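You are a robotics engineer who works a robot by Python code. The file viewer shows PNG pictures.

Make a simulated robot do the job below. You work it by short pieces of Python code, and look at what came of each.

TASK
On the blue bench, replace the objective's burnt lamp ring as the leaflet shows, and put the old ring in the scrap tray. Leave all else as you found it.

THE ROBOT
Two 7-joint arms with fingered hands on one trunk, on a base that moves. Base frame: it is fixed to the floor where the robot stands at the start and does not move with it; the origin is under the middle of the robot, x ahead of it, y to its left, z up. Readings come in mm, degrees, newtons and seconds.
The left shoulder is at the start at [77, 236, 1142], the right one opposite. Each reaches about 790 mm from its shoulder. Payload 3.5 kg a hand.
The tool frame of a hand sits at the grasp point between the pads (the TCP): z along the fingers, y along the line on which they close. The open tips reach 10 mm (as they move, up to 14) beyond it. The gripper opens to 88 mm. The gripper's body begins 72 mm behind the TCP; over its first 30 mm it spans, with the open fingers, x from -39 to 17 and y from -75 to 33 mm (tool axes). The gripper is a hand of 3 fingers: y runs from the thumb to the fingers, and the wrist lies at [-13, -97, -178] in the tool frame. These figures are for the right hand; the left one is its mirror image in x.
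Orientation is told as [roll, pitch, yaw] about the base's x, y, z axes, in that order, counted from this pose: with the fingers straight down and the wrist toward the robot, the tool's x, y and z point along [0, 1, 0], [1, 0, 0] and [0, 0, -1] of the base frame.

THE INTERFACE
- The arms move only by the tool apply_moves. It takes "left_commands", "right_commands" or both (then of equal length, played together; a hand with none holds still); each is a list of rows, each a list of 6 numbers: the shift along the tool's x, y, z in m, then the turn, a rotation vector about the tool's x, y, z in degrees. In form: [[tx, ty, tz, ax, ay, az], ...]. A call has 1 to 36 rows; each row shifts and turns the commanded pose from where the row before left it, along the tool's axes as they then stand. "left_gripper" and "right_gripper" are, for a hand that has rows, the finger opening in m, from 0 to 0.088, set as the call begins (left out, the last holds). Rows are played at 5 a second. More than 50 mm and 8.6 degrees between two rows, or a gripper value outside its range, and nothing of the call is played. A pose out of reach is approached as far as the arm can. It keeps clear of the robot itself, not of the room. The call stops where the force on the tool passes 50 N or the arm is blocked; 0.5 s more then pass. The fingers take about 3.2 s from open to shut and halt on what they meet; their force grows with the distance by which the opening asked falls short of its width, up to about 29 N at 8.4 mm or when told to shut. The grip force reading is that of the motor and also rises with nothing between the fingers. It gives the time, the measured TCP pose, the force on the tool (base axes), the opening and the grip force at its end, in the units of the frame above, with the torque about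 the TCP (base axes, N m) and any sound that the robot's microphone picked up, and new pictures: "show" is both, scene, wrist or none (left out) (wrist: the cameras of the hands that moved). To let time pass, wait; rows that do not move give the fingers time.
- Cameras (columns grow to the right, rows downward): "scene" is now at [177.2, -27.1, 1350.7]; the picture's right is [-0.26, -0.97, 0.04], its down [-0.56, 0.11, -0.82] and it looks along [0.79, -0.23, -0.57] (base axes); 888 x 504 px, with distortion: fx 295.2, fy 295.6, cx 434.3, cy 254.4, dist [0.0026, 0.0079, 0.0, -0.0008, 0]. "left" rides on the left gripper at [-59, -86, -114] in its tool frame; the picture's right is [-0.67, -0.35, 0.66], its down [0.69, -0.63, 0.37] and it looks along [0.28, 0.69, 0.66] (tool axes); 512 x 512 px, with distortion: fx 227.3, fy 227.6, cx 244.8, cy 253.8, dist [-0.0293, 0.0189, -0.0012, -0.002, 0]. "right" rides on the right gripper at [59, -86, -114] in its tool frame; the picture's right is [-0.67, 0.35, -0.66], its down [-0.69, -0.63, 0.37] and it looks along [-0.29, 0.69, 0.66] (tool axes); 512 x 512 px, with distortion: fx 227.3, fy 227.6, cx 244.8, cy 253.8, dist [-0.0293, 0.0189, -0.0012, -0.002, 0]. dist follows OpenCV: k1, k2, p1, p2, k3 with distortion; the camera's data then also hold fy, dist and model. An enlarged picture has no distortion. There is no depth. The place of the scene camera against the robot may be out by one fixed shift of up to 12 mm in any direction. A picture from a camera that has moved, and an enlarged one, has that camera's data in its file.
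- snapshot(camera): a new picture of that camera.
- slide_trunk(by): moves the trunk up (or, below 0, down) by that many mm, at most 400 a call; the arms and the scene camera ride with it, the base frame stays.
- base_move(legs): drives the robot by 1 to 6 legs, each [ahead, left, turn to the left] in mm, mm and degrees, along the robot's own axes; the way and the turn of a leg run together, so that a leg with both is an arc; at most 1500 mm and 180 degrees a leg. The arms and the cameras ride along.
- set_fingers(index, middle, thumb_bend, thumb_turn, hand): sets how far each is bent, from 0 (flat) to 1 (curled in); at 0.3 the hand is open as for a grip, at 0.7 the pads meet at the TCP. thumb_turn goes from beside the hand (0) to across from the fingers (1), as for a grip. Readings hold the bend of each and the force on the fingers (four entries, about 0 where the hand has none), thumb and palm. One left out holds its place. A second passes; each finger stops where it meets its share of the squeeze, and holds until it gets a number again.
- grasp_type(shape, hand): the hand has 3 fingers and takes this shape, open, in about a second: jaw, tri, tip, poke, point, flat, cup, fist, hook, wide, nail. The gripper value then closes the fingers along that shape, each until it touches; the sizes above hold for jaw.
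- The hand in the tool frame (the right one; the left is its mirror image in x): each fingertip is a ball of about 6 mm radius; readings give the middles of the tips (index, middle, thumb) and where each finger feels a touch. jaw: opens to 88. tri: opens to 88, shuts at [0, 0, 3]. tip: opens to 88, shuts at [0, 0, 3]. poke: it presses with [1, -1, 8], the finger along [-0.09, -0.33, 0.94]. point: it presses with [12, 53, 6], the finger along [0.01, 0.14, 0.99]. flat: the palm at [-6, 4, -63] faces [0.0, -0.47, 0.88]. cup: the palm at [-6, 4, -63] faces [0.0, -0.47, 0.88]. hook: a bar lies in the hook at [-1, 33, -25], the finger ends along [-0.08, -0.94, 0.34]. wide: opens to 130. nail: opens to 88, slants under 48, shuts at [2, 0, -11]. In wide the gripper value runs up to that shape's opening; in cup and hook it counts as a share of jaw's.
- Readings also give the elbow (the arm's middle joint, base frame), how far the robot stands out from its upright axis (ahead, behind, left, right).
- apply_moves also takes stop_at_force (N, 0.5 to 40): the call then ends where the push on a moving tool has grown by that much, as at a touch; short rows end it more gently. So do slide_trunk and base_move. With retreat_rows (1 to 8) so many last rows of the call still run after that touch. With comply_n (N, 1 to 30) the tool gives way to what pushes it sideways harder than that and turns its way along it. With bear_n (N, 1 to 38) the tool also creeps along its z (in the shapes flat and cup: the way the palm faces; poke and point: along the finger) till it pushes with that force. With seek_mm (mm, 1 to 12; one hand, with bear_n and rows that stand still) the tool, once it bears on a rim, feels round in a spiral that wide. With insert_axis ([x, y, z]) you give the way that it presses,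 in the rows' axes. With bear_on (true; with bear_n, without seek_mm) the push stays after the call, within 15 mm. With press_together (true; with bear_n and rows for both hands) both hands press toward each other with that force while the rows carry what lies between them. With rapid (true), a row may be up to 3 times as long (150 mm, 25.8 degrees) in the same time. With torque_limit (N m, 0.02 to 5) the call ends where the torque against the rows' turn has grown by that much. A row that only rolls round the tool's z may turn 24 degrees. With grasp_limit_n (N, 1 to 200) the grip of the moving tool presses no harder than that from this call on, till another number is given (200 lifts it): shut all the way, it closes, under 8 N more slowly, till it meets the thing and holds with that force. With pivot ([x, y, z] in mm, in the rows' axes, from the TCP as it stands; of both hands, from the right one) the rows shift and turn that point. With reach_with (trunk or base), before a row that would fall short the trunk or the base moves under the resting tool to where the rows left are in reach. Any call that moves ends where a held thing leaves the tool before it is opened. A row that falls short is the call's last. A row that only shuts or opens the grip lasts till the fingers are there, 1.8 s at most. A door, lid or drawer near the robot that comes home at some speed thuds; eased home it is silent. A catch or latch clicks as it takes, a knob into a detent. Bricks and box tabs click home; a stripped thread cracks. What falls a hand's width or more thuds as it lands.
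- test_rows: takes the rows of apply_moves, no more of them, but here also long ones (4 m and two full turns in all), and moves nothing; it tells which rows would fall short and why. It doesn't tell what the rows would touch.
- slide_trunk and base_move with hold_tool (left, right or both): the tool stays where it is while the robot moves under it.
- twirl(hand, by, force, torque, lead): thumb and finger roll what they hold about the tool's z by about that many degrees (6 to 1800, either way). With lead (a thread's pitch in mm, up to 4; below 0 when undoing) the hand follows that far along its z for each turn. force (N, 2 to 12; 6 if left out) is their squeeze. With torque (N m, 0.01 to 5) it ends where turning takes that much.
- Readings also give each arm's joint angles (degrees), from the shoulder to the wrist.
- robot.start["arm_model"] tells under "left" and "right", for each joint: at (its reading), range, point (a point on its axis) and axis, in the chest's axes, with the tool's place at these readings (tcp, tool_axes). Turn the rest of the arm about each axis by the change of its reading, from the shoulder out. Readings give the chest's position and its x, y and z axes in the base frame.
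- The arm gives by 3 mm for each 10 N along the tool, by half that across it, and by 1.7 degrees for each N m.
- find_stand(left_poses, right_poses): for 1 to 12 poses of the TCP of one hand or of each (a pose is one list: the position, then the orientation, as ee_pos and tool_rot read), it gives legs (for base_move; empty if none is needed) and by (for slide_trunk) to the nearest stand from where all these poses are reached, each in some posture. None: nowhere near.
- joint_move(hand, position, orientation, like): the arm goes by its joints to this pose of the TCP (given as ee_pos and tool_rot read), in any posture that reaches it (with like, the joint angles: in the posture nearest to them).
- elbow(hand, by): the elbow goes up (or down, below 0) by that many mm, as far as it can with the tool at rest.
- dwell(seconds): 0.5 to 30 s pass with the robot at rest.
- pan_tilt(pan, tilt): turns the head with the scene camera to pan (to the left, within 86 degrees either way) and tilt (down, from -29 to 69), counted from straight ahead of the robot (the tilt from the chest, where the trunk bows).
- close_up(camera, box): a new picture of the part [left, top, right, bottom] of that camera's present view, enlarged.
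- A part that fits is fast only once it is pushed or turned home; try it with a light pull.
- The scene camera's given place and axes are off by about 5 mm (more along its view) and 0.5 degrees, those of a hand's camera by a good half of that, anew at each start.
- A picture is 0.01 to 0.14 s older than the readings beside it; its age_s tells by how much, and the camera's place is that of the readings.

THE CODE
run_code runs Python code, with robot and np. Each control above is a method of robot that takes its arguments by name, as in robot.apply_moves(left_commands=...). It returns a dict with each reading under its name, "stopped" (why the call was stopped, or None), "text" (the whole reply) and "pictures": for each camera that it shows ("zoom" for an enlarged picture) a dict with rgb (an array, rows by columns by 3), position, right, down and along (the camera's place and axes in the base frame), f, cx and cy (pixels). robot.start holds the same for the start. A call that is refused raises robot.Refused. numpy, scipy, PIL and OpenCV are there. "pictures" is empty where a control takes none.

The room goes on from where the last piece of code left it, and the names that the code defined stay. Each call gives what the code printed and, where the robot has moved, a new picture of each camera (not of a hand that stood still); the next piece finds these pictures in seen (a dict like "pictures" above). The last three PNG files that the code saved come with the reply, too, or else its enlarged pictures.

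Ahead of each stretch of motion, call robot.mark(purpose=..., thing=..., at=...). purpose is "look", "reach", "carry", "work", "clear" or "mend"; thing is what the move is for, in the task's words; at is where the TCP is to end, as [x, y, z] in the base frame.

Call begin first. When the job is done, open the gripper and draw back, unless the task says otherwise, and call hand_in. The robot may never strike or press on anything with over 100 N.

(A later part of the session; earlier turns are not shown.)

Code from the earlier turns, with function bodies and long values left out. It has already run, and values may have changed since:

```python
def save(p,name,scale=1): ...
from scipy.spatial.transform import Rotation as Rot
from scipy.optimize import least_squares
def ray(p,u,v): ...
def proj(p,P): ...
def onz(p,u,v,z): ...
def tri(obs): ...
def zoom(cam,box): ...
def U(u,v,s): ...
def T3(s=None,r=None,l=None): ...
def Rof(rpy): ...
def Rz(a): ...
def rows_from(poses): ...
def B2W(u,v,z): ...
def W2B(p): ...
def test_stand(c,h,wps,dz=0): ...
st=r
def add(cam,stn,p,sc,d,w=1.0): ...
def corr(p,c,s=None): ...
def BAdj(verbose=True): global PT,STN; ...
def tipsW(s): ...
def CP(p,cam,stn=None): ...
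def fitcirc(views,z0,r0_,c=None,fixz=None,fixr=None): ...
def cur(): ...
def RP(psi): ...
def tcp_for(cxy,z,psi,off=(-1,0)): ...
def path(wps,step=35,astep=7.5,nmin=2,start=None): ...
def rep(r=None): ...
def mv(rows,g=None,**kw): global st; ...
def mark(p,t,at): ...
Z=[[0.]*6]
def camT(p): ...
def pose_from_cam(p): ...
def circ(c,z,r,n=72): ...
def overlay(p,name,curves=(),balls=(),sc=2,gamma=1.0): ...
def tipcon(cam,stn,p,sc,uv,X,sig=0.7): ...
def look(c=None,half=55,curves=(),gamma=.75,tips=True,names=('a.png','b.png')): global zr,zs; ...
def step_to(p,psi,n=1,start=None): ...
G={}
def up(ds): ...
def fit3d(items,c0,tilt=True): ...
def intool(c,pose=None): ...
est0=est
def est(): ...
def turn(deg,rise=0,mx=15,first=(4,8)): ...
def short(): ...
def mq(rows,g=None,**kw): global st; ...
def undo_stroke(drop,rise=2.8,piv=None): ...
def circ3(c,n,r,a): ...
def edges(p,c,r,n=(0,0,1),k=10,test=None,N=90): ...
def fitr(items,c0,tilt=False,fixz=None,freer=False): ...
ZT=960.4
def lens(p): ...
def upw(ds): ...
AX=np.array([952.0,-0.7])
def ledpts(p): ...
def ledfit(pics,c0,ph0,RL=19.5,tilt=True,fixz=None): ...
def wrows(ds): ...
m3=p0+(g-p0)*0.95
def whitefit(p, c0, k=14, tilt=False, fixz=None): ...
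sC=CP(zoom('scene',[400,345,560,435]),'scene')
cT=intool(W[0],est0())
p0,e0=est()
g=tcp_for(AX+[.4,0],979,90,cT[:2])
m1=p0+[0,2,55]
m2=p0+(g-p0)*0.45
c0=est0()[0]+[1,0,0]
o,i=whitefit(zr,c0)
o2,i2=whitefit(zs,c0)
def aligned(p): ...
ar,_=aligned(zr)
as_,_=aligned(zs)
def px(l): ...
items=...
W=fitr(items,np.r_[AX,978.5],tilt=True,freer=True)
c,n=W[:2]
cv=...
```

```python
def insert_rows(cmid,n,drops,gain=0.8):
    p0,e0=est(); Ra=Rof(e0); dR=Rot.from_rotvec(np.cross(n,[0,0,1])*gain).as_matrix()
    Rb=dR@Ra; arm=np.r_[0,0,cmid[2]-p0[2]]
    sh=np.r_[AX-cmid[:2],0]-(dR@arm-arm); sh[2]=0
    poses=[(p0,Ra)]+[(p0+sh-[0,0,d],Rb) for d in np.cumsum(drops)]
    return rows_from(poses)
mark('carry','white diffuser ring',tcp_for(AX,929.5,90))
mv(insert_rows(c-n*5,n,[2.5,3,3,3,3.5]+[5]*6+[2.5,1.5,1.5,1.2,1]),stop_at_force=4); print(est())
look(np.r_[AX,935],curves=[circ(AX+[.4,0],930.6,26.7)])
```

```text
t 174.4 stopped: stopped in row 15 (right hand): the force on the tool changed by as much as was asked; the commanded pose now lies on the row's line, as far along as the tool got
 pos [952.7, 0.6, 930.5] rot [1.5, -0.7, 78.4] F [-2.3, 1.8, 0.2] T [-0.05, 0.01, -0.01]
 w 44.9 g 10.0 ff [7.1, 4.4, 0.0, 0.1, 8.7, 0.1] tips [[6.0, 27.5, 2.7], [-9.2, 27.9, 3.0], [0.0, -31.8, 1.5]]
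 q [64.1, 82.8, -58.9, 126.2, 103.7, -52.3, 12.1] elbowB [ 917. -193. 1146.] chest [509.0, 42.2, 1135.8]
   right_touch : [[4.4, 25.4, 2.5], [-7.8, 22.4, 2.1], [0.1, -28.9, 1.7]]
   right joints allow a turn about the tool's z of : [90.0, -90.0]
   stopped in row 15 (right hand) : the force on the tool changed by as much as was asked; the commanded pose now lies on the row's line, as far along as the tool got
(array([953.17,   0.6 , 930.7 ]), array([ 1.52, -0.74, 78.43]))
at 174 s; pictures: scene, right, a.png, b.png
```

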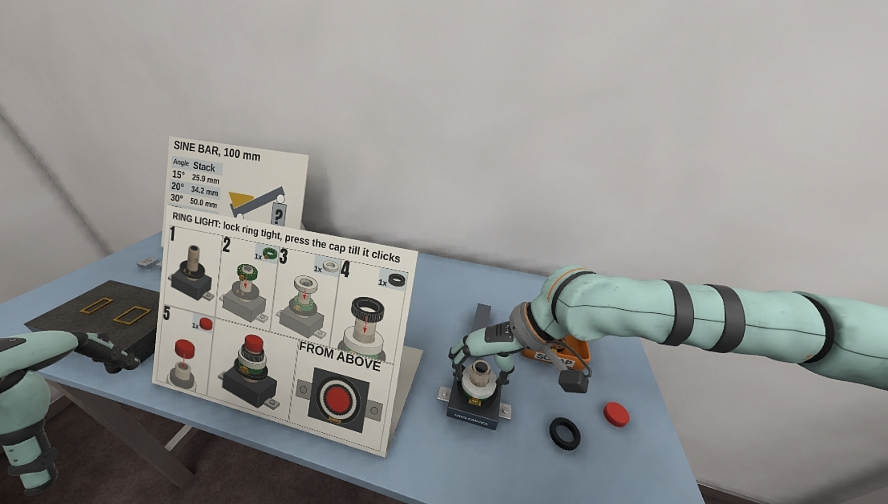

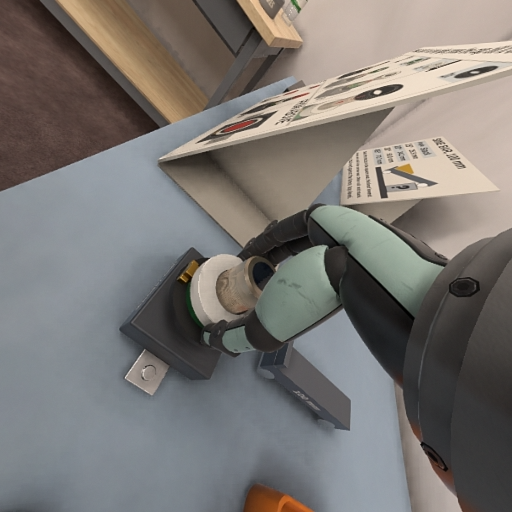

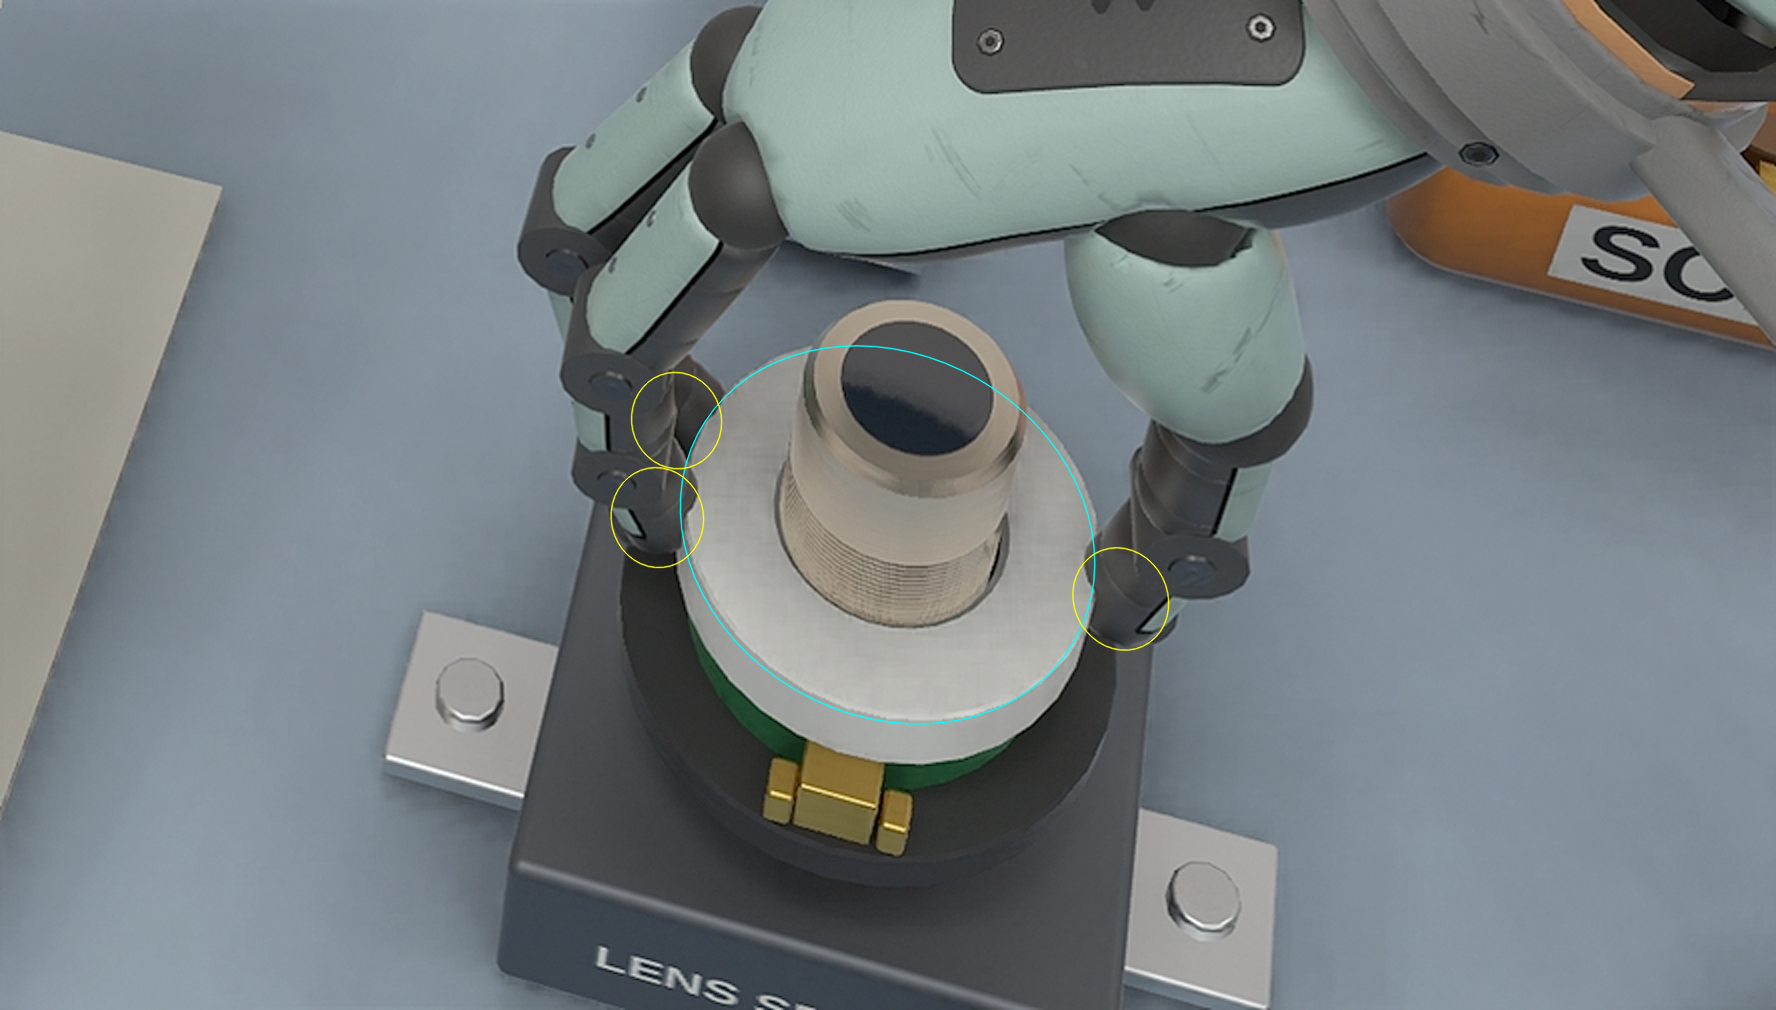

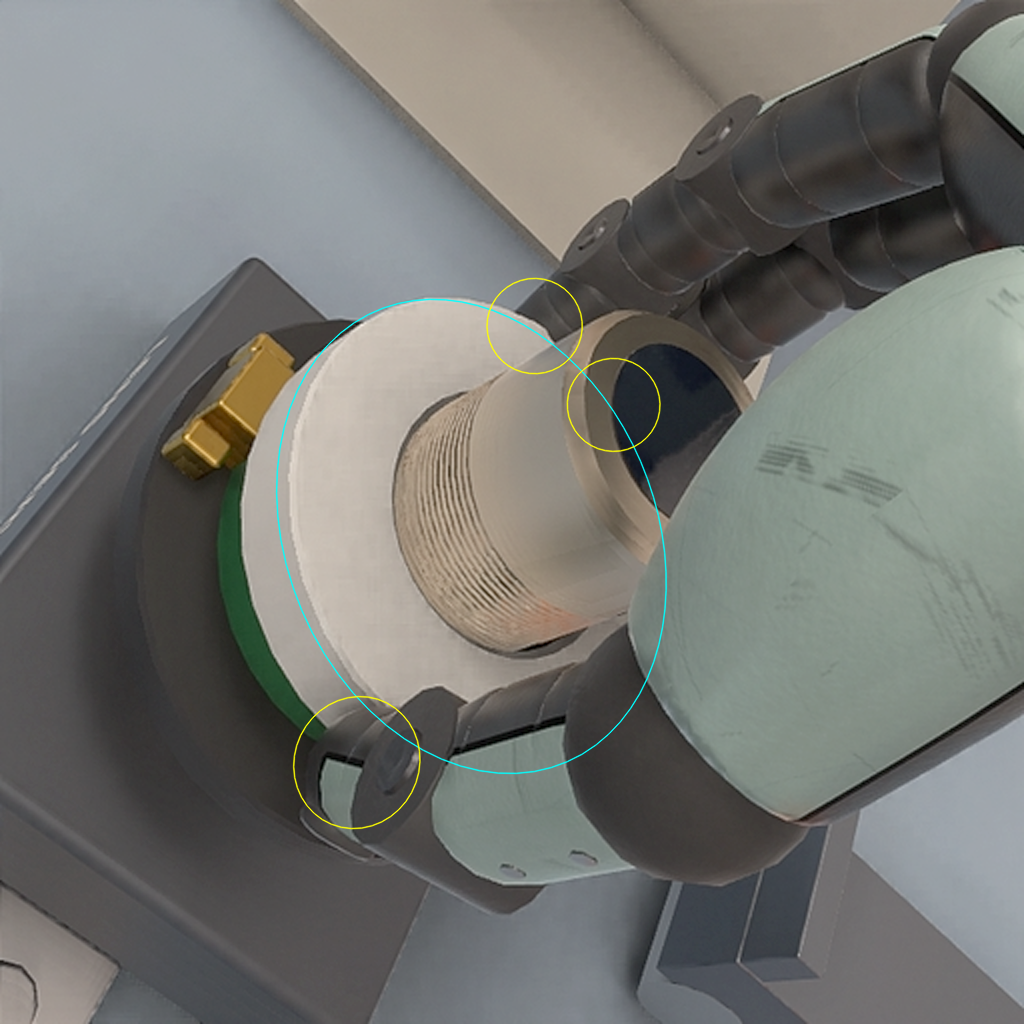

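```python
p0,e0=est()
mark('clear','white diffuser ring',p0+[0,0,48])
mq(Z,g=64)
p0,e0=est(); g=G['lock_down']['pose'][0].copy()
mark('reach','lock ring',g)
m1=p0+[0,0,46]; m2=p0+(g-p0)*0.5; m2[2]=980; m3=p0+(g-p0)*0.96; m3[2]=928
mv(path([(m1,91),(m2,98),(m3,104),(np.r_[g[:2],894],105)],step=36,start=(p0,e0))); print(est(),g)
look(np.r_[g[:2],875],gamma=.55)
def lockpts(p,c0,k=14):
    dk=lambda v: v.max()<70
    dirn=np.array(c0)[:2]-p['position'][:2]; dirn/=np.linalg.norm(dirn)
    out=edges(p,c0,21.4,k=k,test=lambda i,o: dk(i) and o.max()>85,N=200)
    out=[q for q in out if (onz(p,*q,c0[2])[:2]-c0[:2])@dirn>4]
    cb_=np.array(c0)-[0,0,12.4]
    bot=edges(p,cb_,21.4,k=k,test=lambda i,o: dk(i) and o.max()>85,N=200)
    bot=[q for q in bot if (onz(p,*q,cb_[2])[:2]-c0[:2])@dirn<-6]
    inn=edges(p,c0,15,k=k,test=lambda i,o: dk(o) and i.max()>80)
    inn=[q for q in inn if (onz(p,*q,c0[2])[:2]-c0[:2])@dirn<-6]
    return [(p,out,21.4,0),(p,bot,21.4,-12.4),(p,inn,15,0)]
c0=np.r_[g[:2]+[1,-1],872.4]
it=lockpts(zr,c0); W=fitr(it[:2],c0,fixz=872.4,freer=True); print(W,fitr(it[2:],c0,fixz=872.4,freer=True),intool(W[0],est0()))
it=lockpts(zs,c0); print(fitr(it[:2],c0,fixz=872.4,freer=True))
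```

```text
t 175.5 None [954.46  -0.73 929.9 ] F [-0.69, 0.91, 0.88] Tz -0.01 w 63.0 g 0.1 
t 177.7 stopped: None
 pos [913.4, -136.7, 893.0] rot [0.1, -0.2, 93.3] F [-0.3, -0.8, -0.3] T [-0.02, 0.01, 0.02]
 w 63.5 g 0.1 ff [0.0, 0.0, 0.0, 0.1, 0.0, 0.1] tips [[4.8, 37.3, 2.8], [-8.9, 38.5, 3.2], [-1.2, -38.4, 2.2]]
 q [44.7, 106.5, -58.5, 128.3, 137.1, -42.1, -50.8] elbowB [ 838. -269. 1208.] chest [509.7, 41.1, 1134.9]
   right joints allow a turn about the tool's z of : [20.0, -210.0]
(array([ 912.87, -136.91,  893.03]), array([ 0.09, -0.19, 93.3 ])) [ 913.74 -137.97  870.38]
(array([ 913.06, -140.62,  872.4 ]), array([0., 0., 1.]), -0.04, 0.19, 133) (array([ 908.83, -146.88,  872.4 ]), array([0., 0., 1.]), -8.0, 0.04, 6) [-0.54 -3.6  20.66]
(array([ 914.07, -139.21,  872.4 ]), array([0., 0., 1.]), 0.01, 0.23, 154)
at 178 s; pictures: scene, right, a.png, b.png
```

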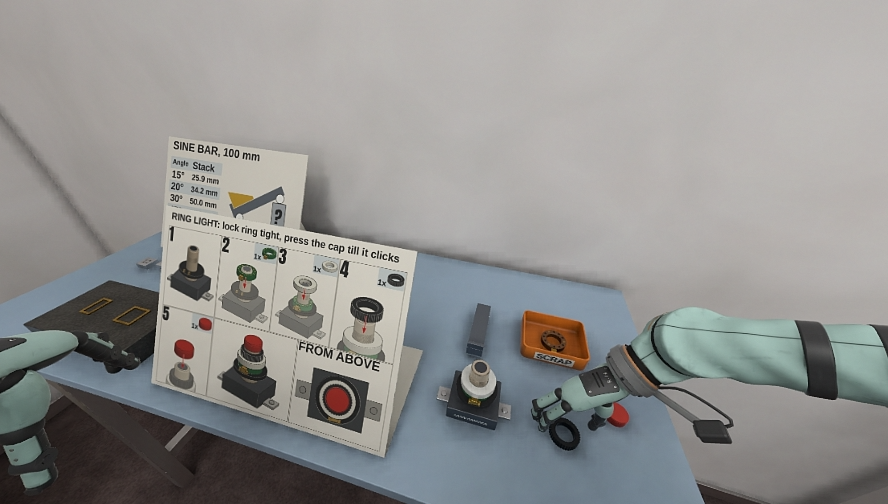

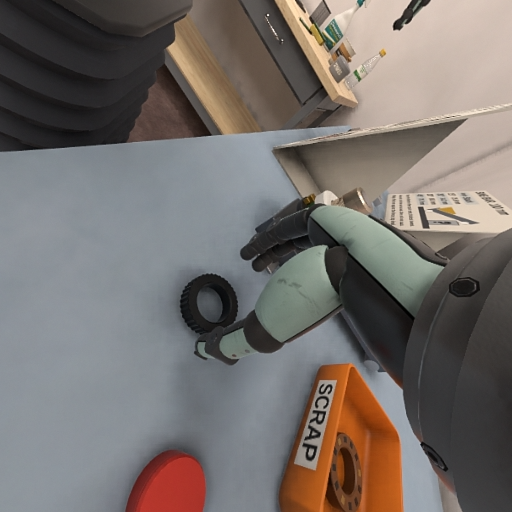

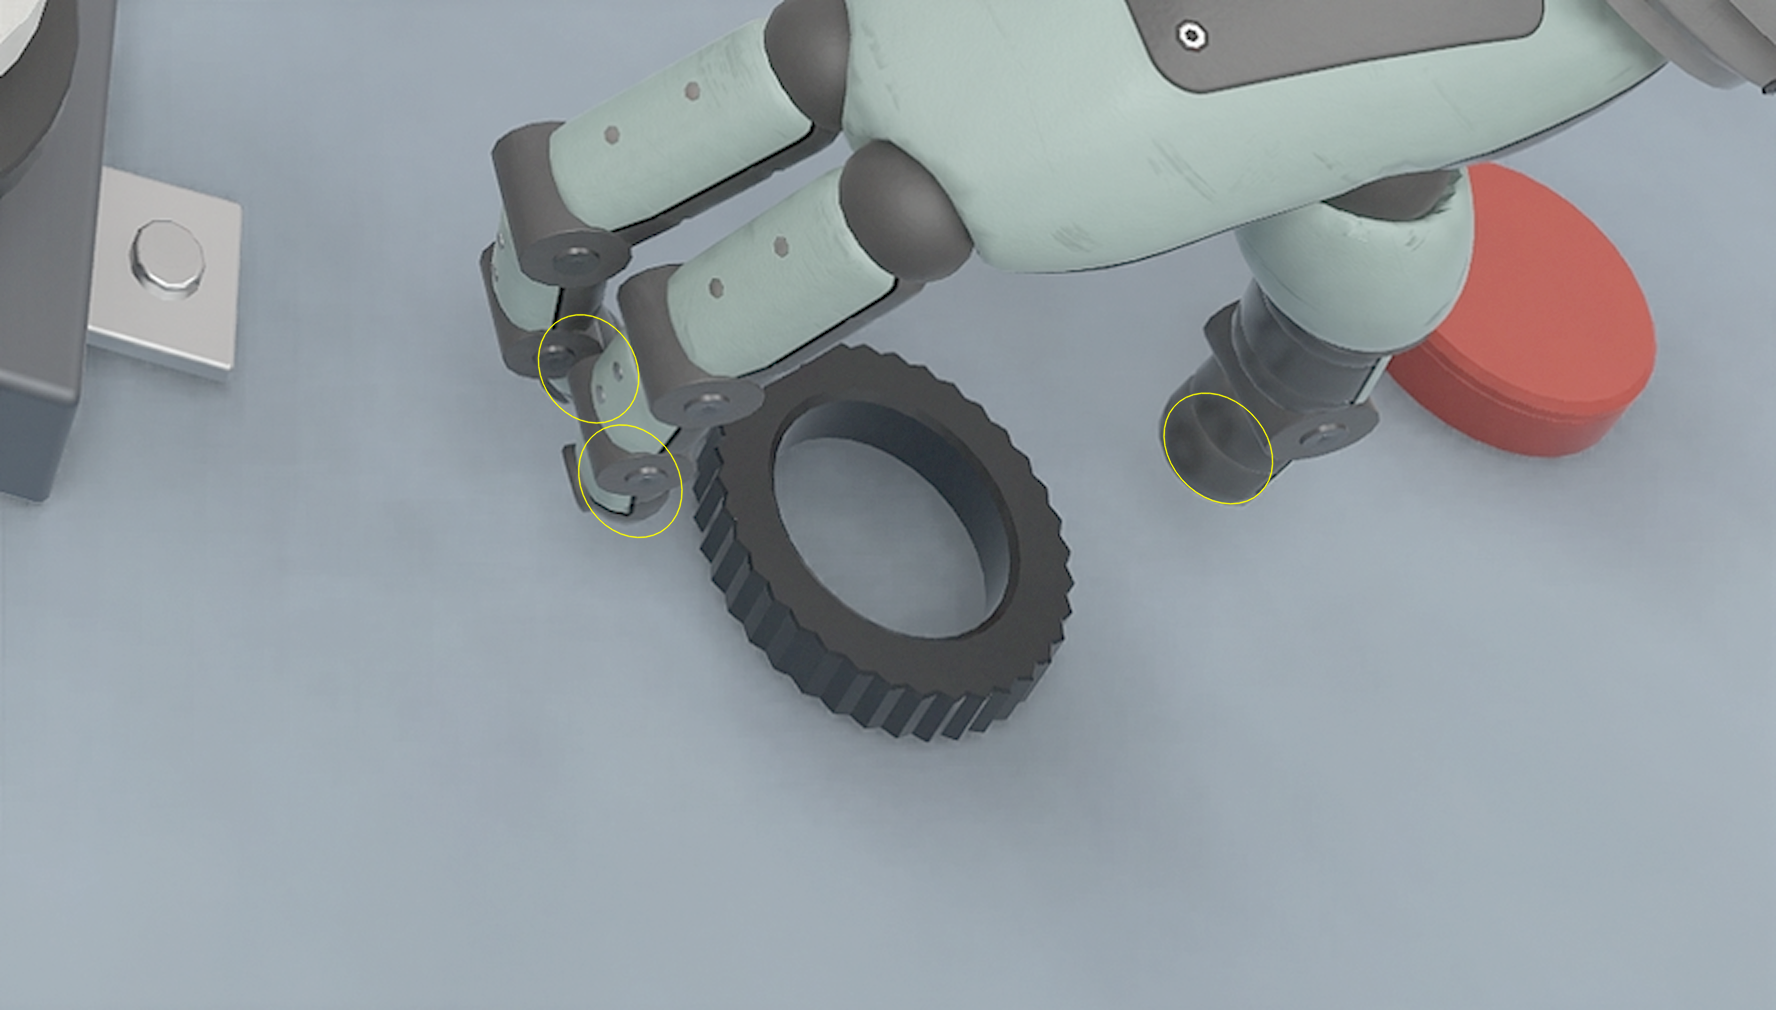

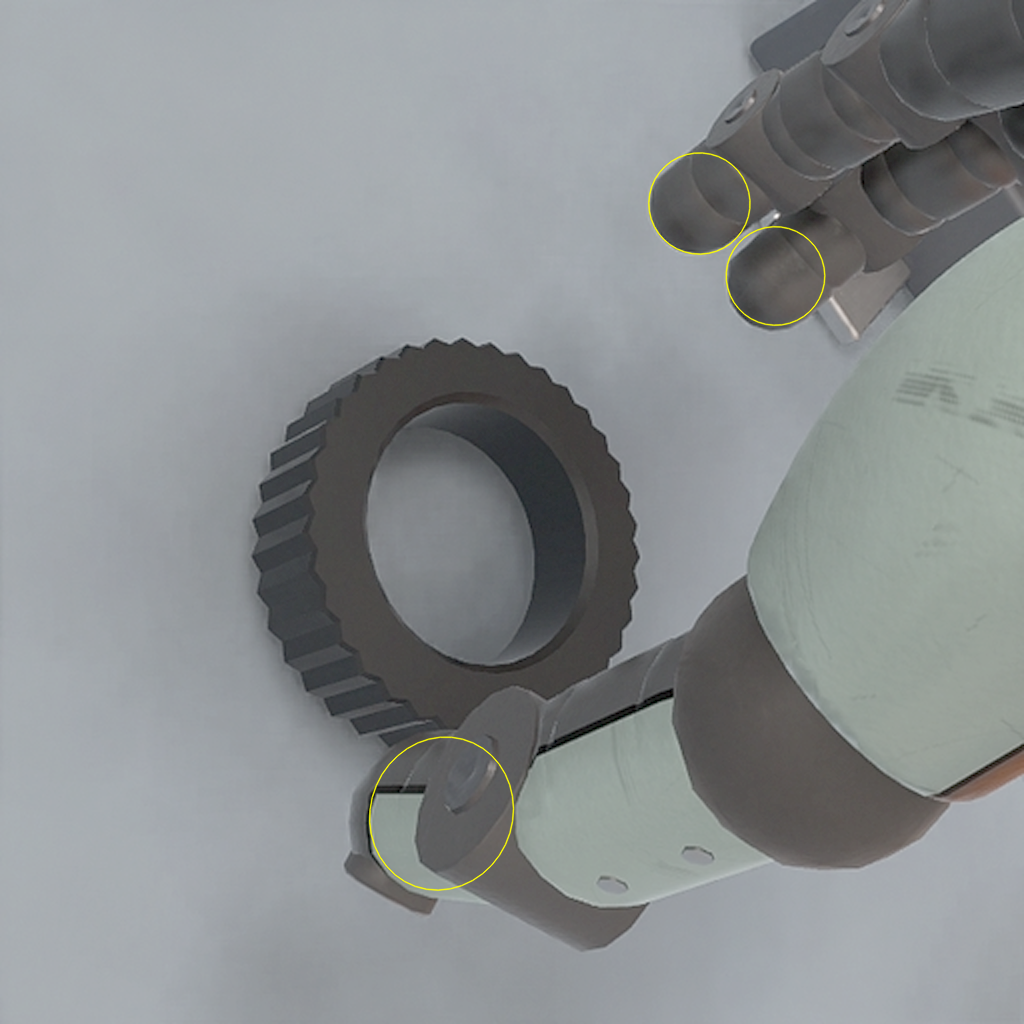

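```python
p0,e0=est0(); p0[2]=est()[0][2]
g=tcp_for(W[0]+[0.2,0.4,0],870.9,105,(-0.9,-0.4))
mv(path([(g,105)],step=12,start=(p0,e0)),g=55); print(est(),g)
mv(Z*2,g=0,grasp_limit_n=12); print(est())
assert st['right_grasp_force']>6 and st['right_gripper_width']>31
p0,e0=est(); PS3=110; g=tcp_for(AX+[.4,0],979,PS3,(-0.9,-0.6))
mark('carry','lock ring',np.r_[g[:2],945])
m1=p0+[0,2,55]; m2=p0+(g-p0)*0.45; m2[2]=985
mv(path([(m1,105),(m2,107),(g+[-2,-10,5],PS3),(g,PS3)],step=34,start=(p0,e0))); print(est(),g)
look(np.r_[AX,968],gamma=.55,tips=False)
print(lens(zr),lens(zs))
```

```text
t 178.9 stopped: None
 pos [912.8, -138.7, 872.1] rot [0.1, -0.2, 93.3] F [0.3, 0.0, 0.0] T [0.01, 0.01, -0.03]
 w 54.5 g 0.1 ff [0.0, 0.1, 0.0, 0.1, 0.1, 0.1] tips [[4.6, 33.1, 3.5], [-9.4, 34.6, 3.3], [0.2, -33.4, 3.2]]
 q [42.5, 104.3, -59.8, 127.0, 134.5, -39.8, -52.7] elbowB [ 843. -267. 1194.] chest [509.7, 41.1, 1134.9]
   right joints allow a turn about the tool's z of : [20.0, -210.0]
(array([ 912.83, -139.63,  871.68]), array([ 0.04, -0.24, 93.29])) [ 912.33 -139.88  870.9 ]
t 180.7 stopped: None
 pos [913.1, -138.7, 871.8] rot [-0.2, -0.2, 93.6] F [0.7, 0.7, -0.1] T [0.05, 0.0, 0.02]
 w 36.8 g 9.5 ff [5.2, 2.4, 0.0, 0.0, 7.8, 0.0] tips [[4.7, 23.6, 2.9], [-9.2, 23.2, 2.7], [-0.1, -26.2, 2.0]]
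 q [42.5, 104.3, -59.8, 127.0, 134.5, -39.8, -53.1] elbowB [ 843. -267. 1194.] chest [509.7, 41.1, 1134.9]
   left_mean force : [-0.24, -0.03, -0.04]
   right_mean force : [-0.04, 0.13, 0.17]
   right_touch : [[5.3, 20.3, 3.0], [-8.6, 18.9, 3.5], [-0.7, -21.9, 1.4]]
   right joints allow a turn about the tool's z of : [20.0, -210.0]
(array([ 913.11, -139.04,  871.33]), array([-0.19, -0.19, 93.58]))
t 183.0 stopped: None
 pos [950.8, -0.0, 977.0] rot [-0.1, 0.2, 98.2] F [0.0, 0.5, -0.5] T [0.02, -0.02, 0.0]
 w 35.3 g 12.3 ff [7.3, 3.1, 0.0, 0.0, 10.5, 0.1] tips [[4.7, 23.6, 2.9], [-10.5, 22.9, 3.0], [-1.1, -26.0, 2.3]]
 q [69.1, 81.4, -54.2, 120.2, 128.8, -66.5, -11.5] elbowB [ 921. -179. 1156.] chest [510.1, 41.6, 1135.1]
   right_touch : [[5.0, 20.2, 2.8], [-8.0, 19.6, 2.8], [0.7, -21.9, 2.0]]
   right joints allow a turn about the tool's z of : [120.0, -60.0]
(array([951.16,  -0.19, 977.65]), array([-0.09,  0.16, 98.26])) [951.42  -0.24 979.  ]
(array([953.33,   0.14, 960.4 ]), array([0., 0., 1.]), 0.1, 0.03, 34) (array([952.25,  -2.26, 960.4 ]), array([0., 0., 1.]), 1.58, 0.0, 1)
at 183 s; pictures: scene, right, a.png, b.png
```

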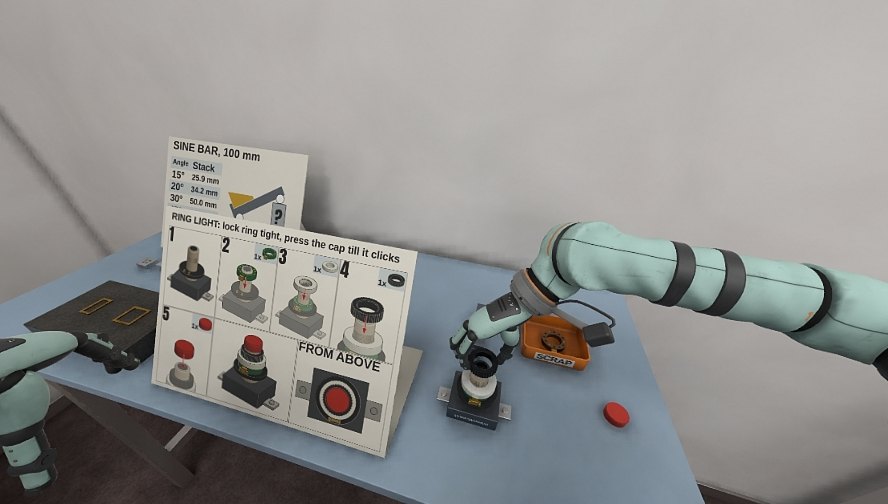

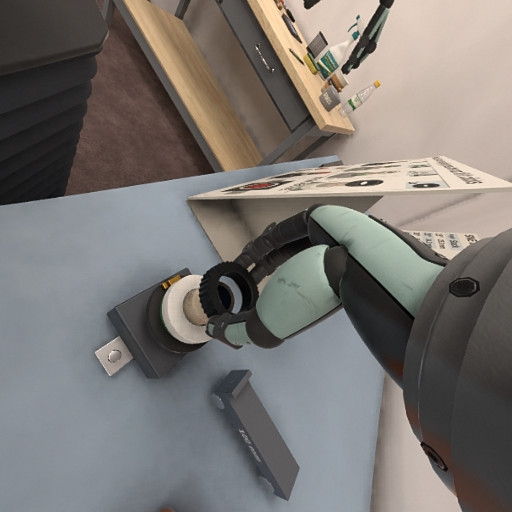

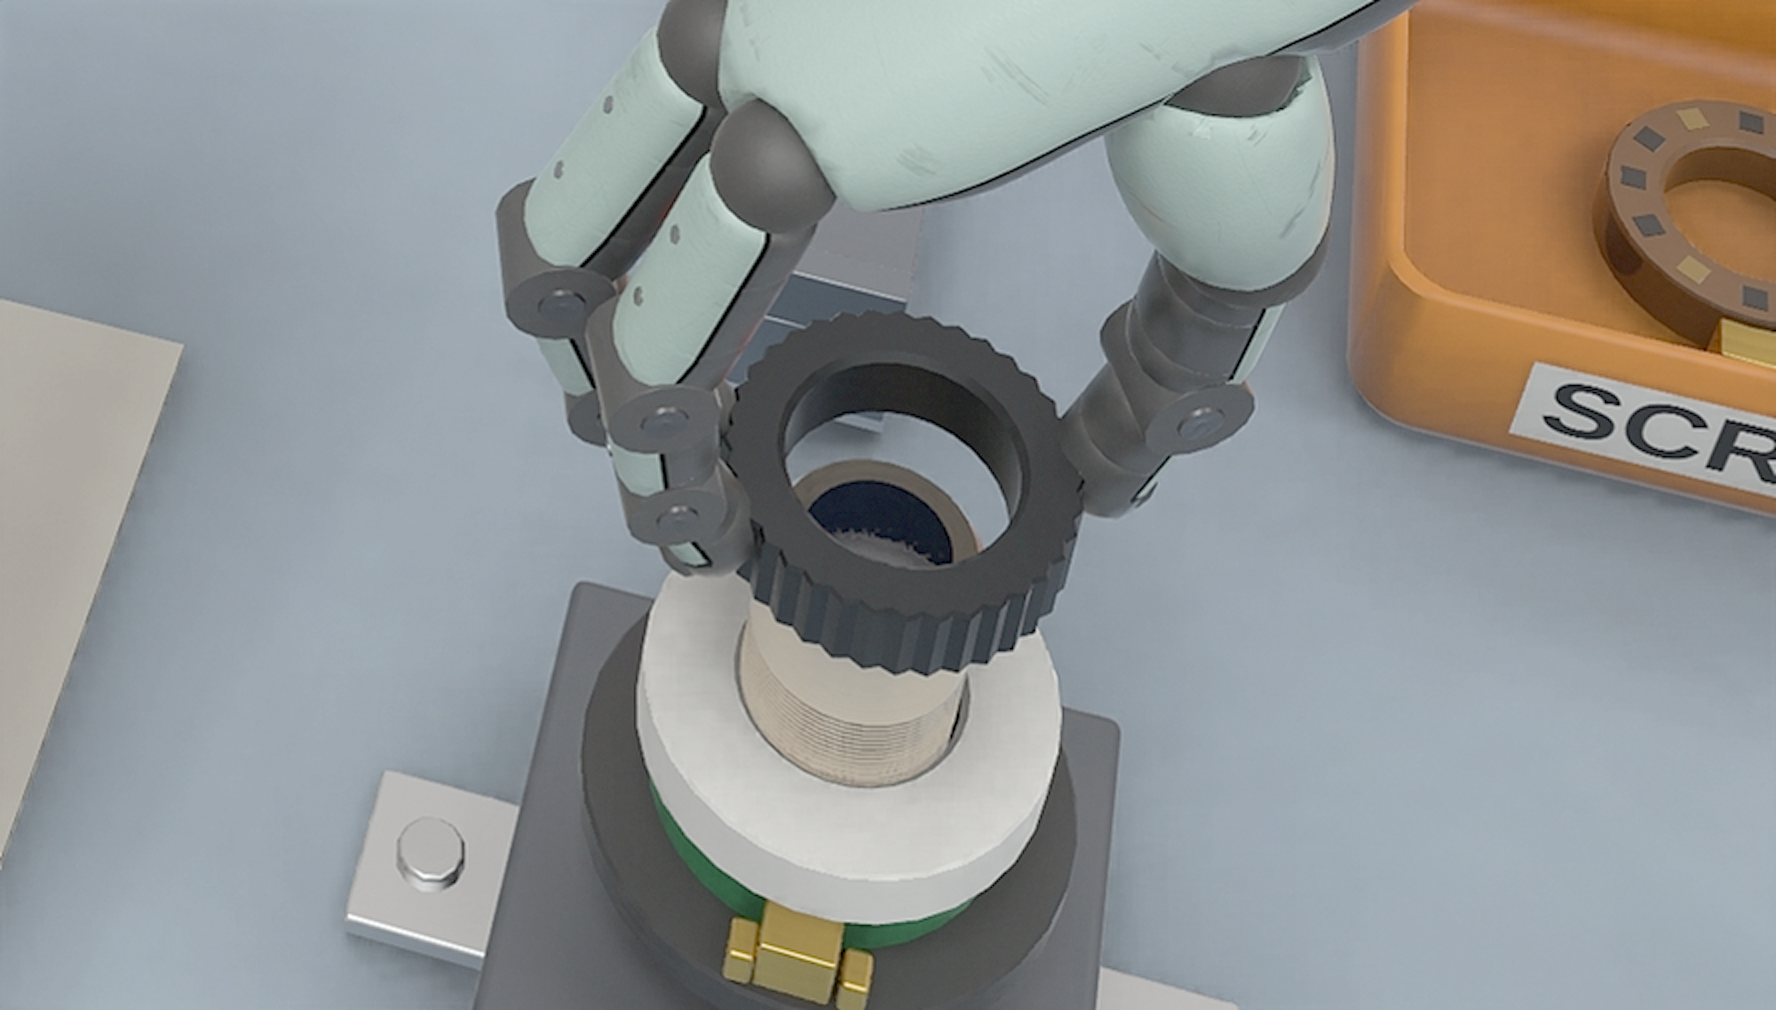

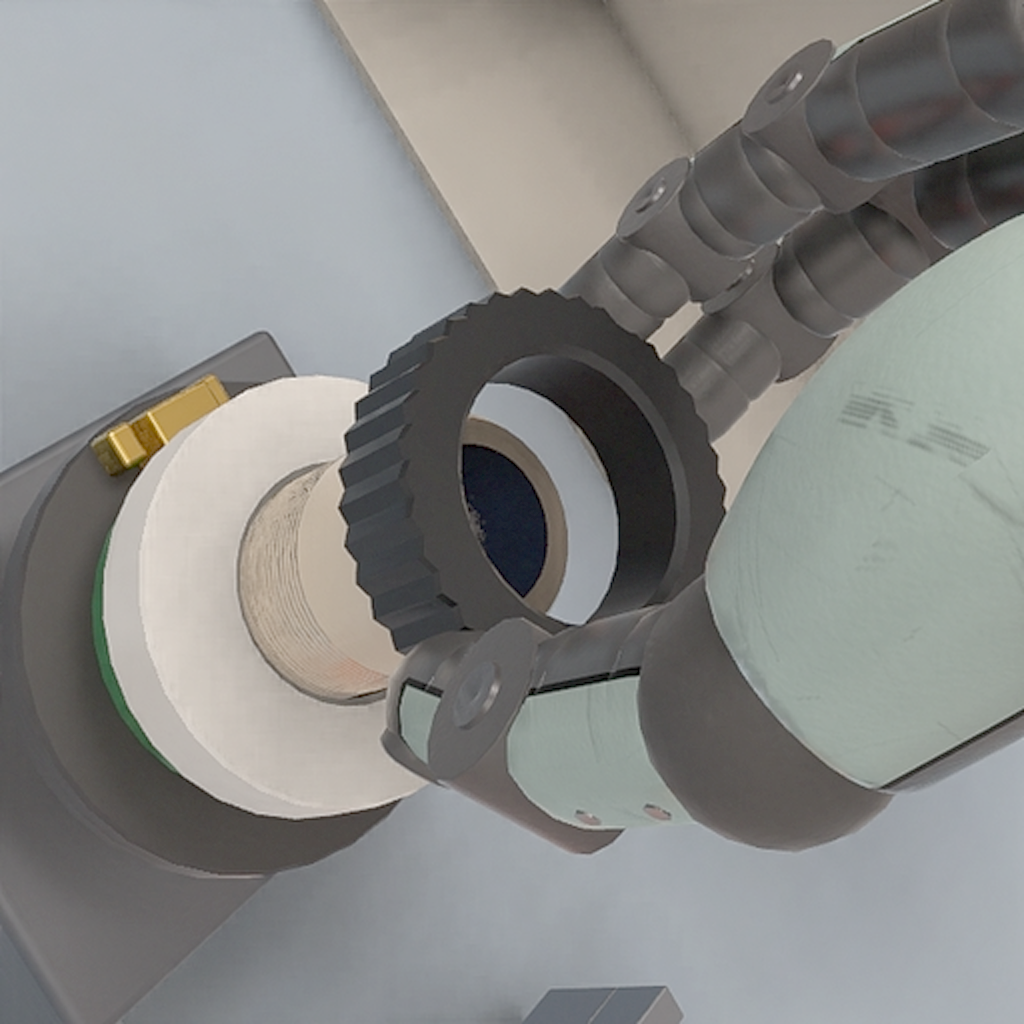

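```python
def lens(p):
    pts=edges(p,np.r_[AX,ZT],9.5,k=14,test=lambda i,o: o[0]-i[0]>28 and i[0]<100 and o[0]>o[2]+8)
    return fitr([(p,pts,9.48,0)],np.r_[AX,ZT],fixz=ZT)
ar,L1=aligned(zr); as_,L2=aligned(zs); print(L1,L2)
items=[(as_,px([(786,445),(803,400),(840,372),(890,364),(950,382),(1000,425),(1021,485),(800,503),(840,548),(890,568),(950,566),(1000,537)]),14.2,-0.8),
       (as_,px([(805,433),(845,413),(890,410),(945,428),(990,470)]),14.2,-11.6),
       (ar,px([(480,390),(510,363),(548,354),(600,372),(650,430),(675,510),(665,585),(461,450),(470,520),(500,580),(545,617)]),14.2,-0.8),
       (ar,px([(495,383),(545,397),(590,445),(617,520),(610,590)]),14.2,-11.6)]
W=fitr(items,np.r_[AX,979],tilt=True,freer=True); print(W)
it=lockpts(ar,W[0],k=6)[:2]+lockpts(as_,W[0],k=6)[:2]; print(fitr(it,W[0],tilt=True,freer=True))
c,n=W[:2]; a_=np.linspace(0,6.283,80)
cv=[circ3(c,n,21.4,a_),circ3(c-n*.8,n,14.2+W[2],a_),circ3(c-n*12.4,n,21.4,a_)]
overlay(as_,'a.png',cv,gamma=.6); overlay(ar,'b.png',cv,gamma=.6)
```

```text
(array([953.31,   0.17, 960.4 ]), array([0., 0., 1.]), 0.0, 0.03, 36) (array([952.41,  -0.82, 960.4 ]), array([0., 0., 1.]), 0.0, 0.04, 37)
(array([951.02,  -1.45, 979.43]), array([-0.06,  0.01,  1.  ]), 0.02, 0.13, 33)
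(array([951.36,  -1.44, 979.7 ]), array([0.02, 0.02, 1.  ]), -0.22, 0.25, 219)
at 183 s; pictures: a.png, b.png
```

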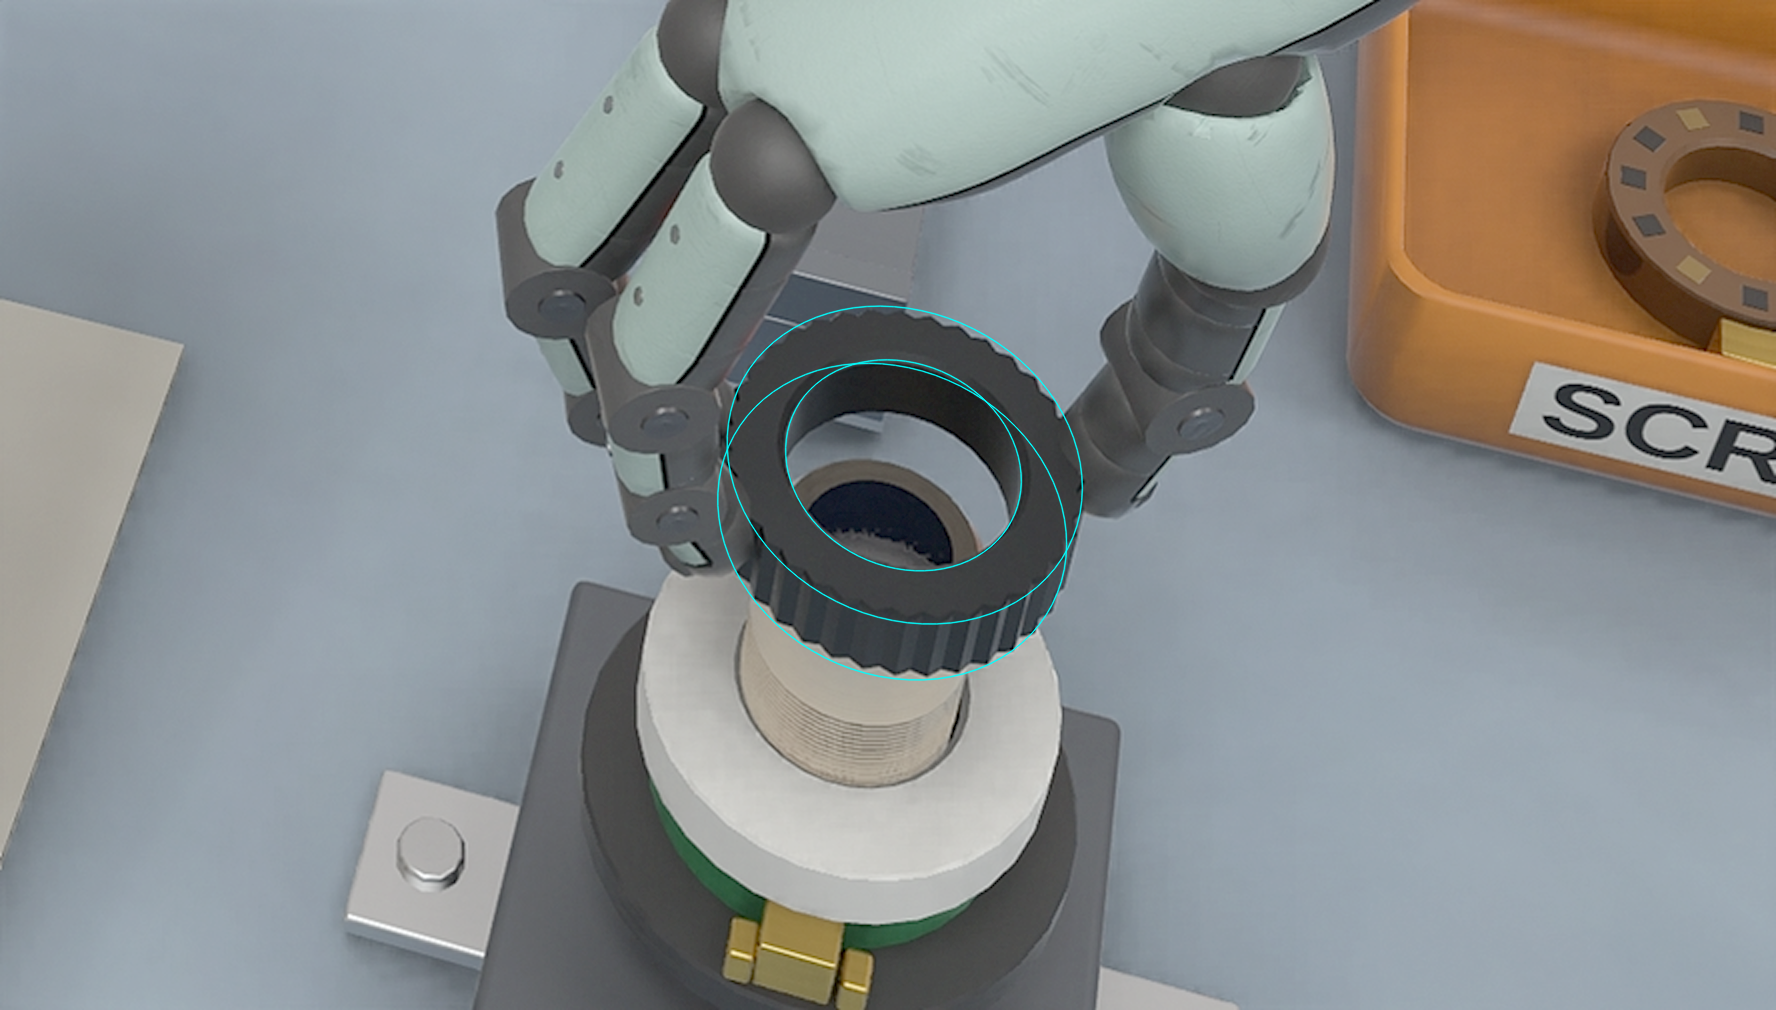

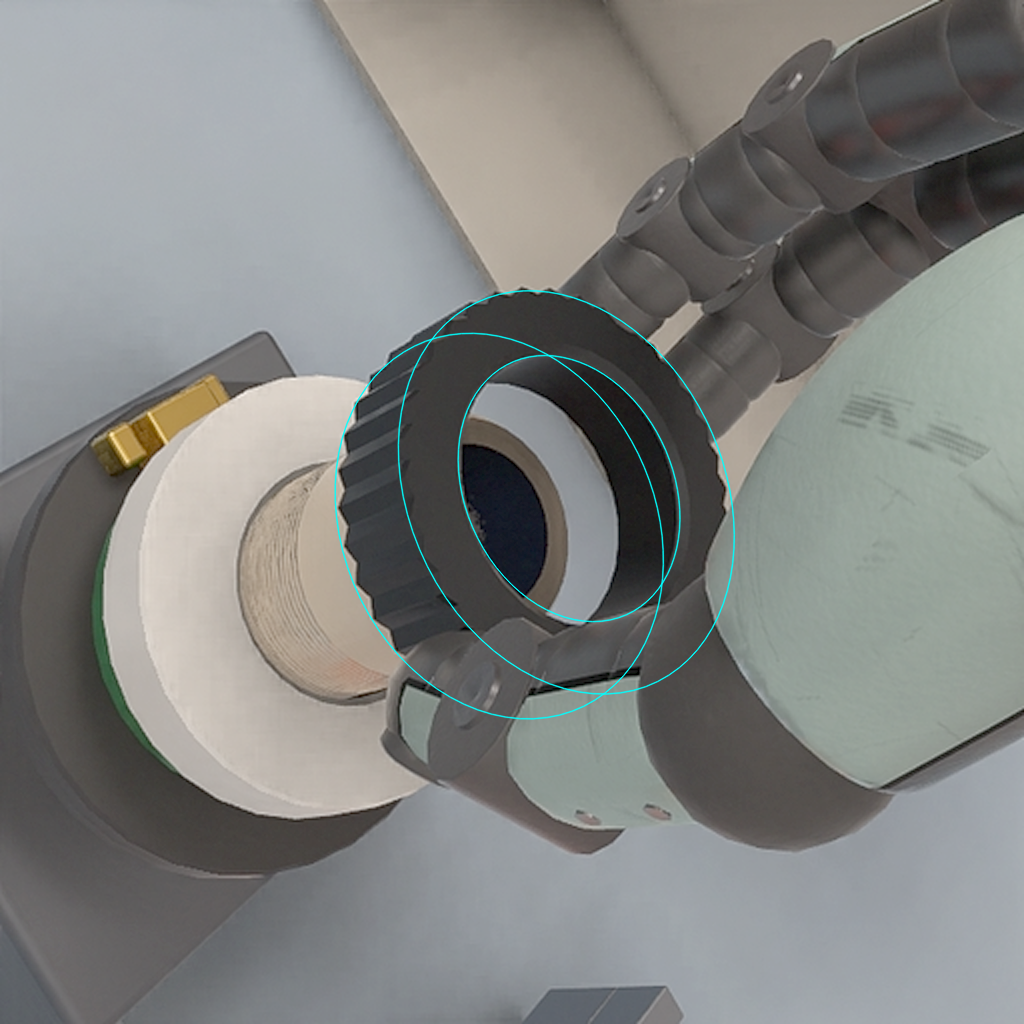

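```python
def jf(x):
    c=x[:3]; n=np.r_[x[3:5],1]; n/=np.linalg.norm(n); H,ro,ri,ch=x[5:]
    spec=[(ri,-ch),(ri,-H+ch),(ri,-ch),(ri,-H+ch),(ro,0),(ro,-H),(ro,0),(ro,-H)]; res=[]
    for k,((p,pts,_,_),(r_,dz)) in enumerate(zip(items+it,spec)):
        o=p['position']; D=RAYS[k]; cc=c+n*dz; X=o+D*(((cc-o)@n)/(D@n))[:,None]; res.append((np.linalg.norm(X-cc,axis=1)-r_)*(2 if k<4 else 1))
    return np.concatenate(res)
RAYS=[np.array([ray(p,u,v)[1] for u,v in pts]) for p,pts,_,_ in items+it]
s=least_squares(jf,np.r_[c,0,0,12.4,21.4,14.2,.8],loss='soft_l1',f_scale=.4); print(s.x,np.degrees(s.x[3:5]))
c=s.x[:3]; n=np.r_[s.x[3:5],1]; n/=np.linalg.norm(n)
assert n[2]>np.cos(np.radians(3.5))
mark('carry','lock ring',tcp_for(AX,945,PS3))
mv(insert_rows(c-n*6,n,[2.5,3,3,3,3.5,5,5,4,2,1.5,1.5,1.2,1]),stop_at_force=3.5); print(est())
look(np.r_[AX,940],gamma=.6)
```

```text
[951.31  -1.44 978.87  -0.01   0.01  10.9   21.54  14.32   0.82] [-0.37  0.45]
t 186.0 stopped: stopped in row 13 (right hand): the force on the tool changed by as much as was asked; the commanded pose now lies on the row's line, as far along as the tool got
 pos [951.4, 0.2, 946.5] rot [0.5, 0.1, 98.7] F [0.5, -0.6, -0.1] T [0.01, 0.0, 0.03]
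 w 35.0 g 11.9 ff [7.4, 3.3, 0.1, 0.1, 11.4, 0.1] tips [[5.7, 23.7, 2.4], [-10.5, 22.9, 3.0], [-1.1, -26.0, 2.3]]
 q [65.4, 79.3, -55.2, 119.4, 125.0, -64.0, -14.0] elbowB [ 921. -182. 1140.] chest [510.1, 41.4, 1135.0]
   right_touch : [[5.3, 19.9, 2.7], [-7.8, 18.7, 2.5], [-0.3, -21.9, 2.0]]
   right joints allow a turn about the tool's z of : [110.0, -70.0]
   stopped in row 13 (right hand) : the force on the tool changed by as much as was asked; the commanded pose now lies on the row's line, as far along as the tool got
(array([951.57,   0.49, 946.58]), array([ 0.46,  0.02, 98.73]))
at 186 s; pictures: scene, right, a.png, b.png
```

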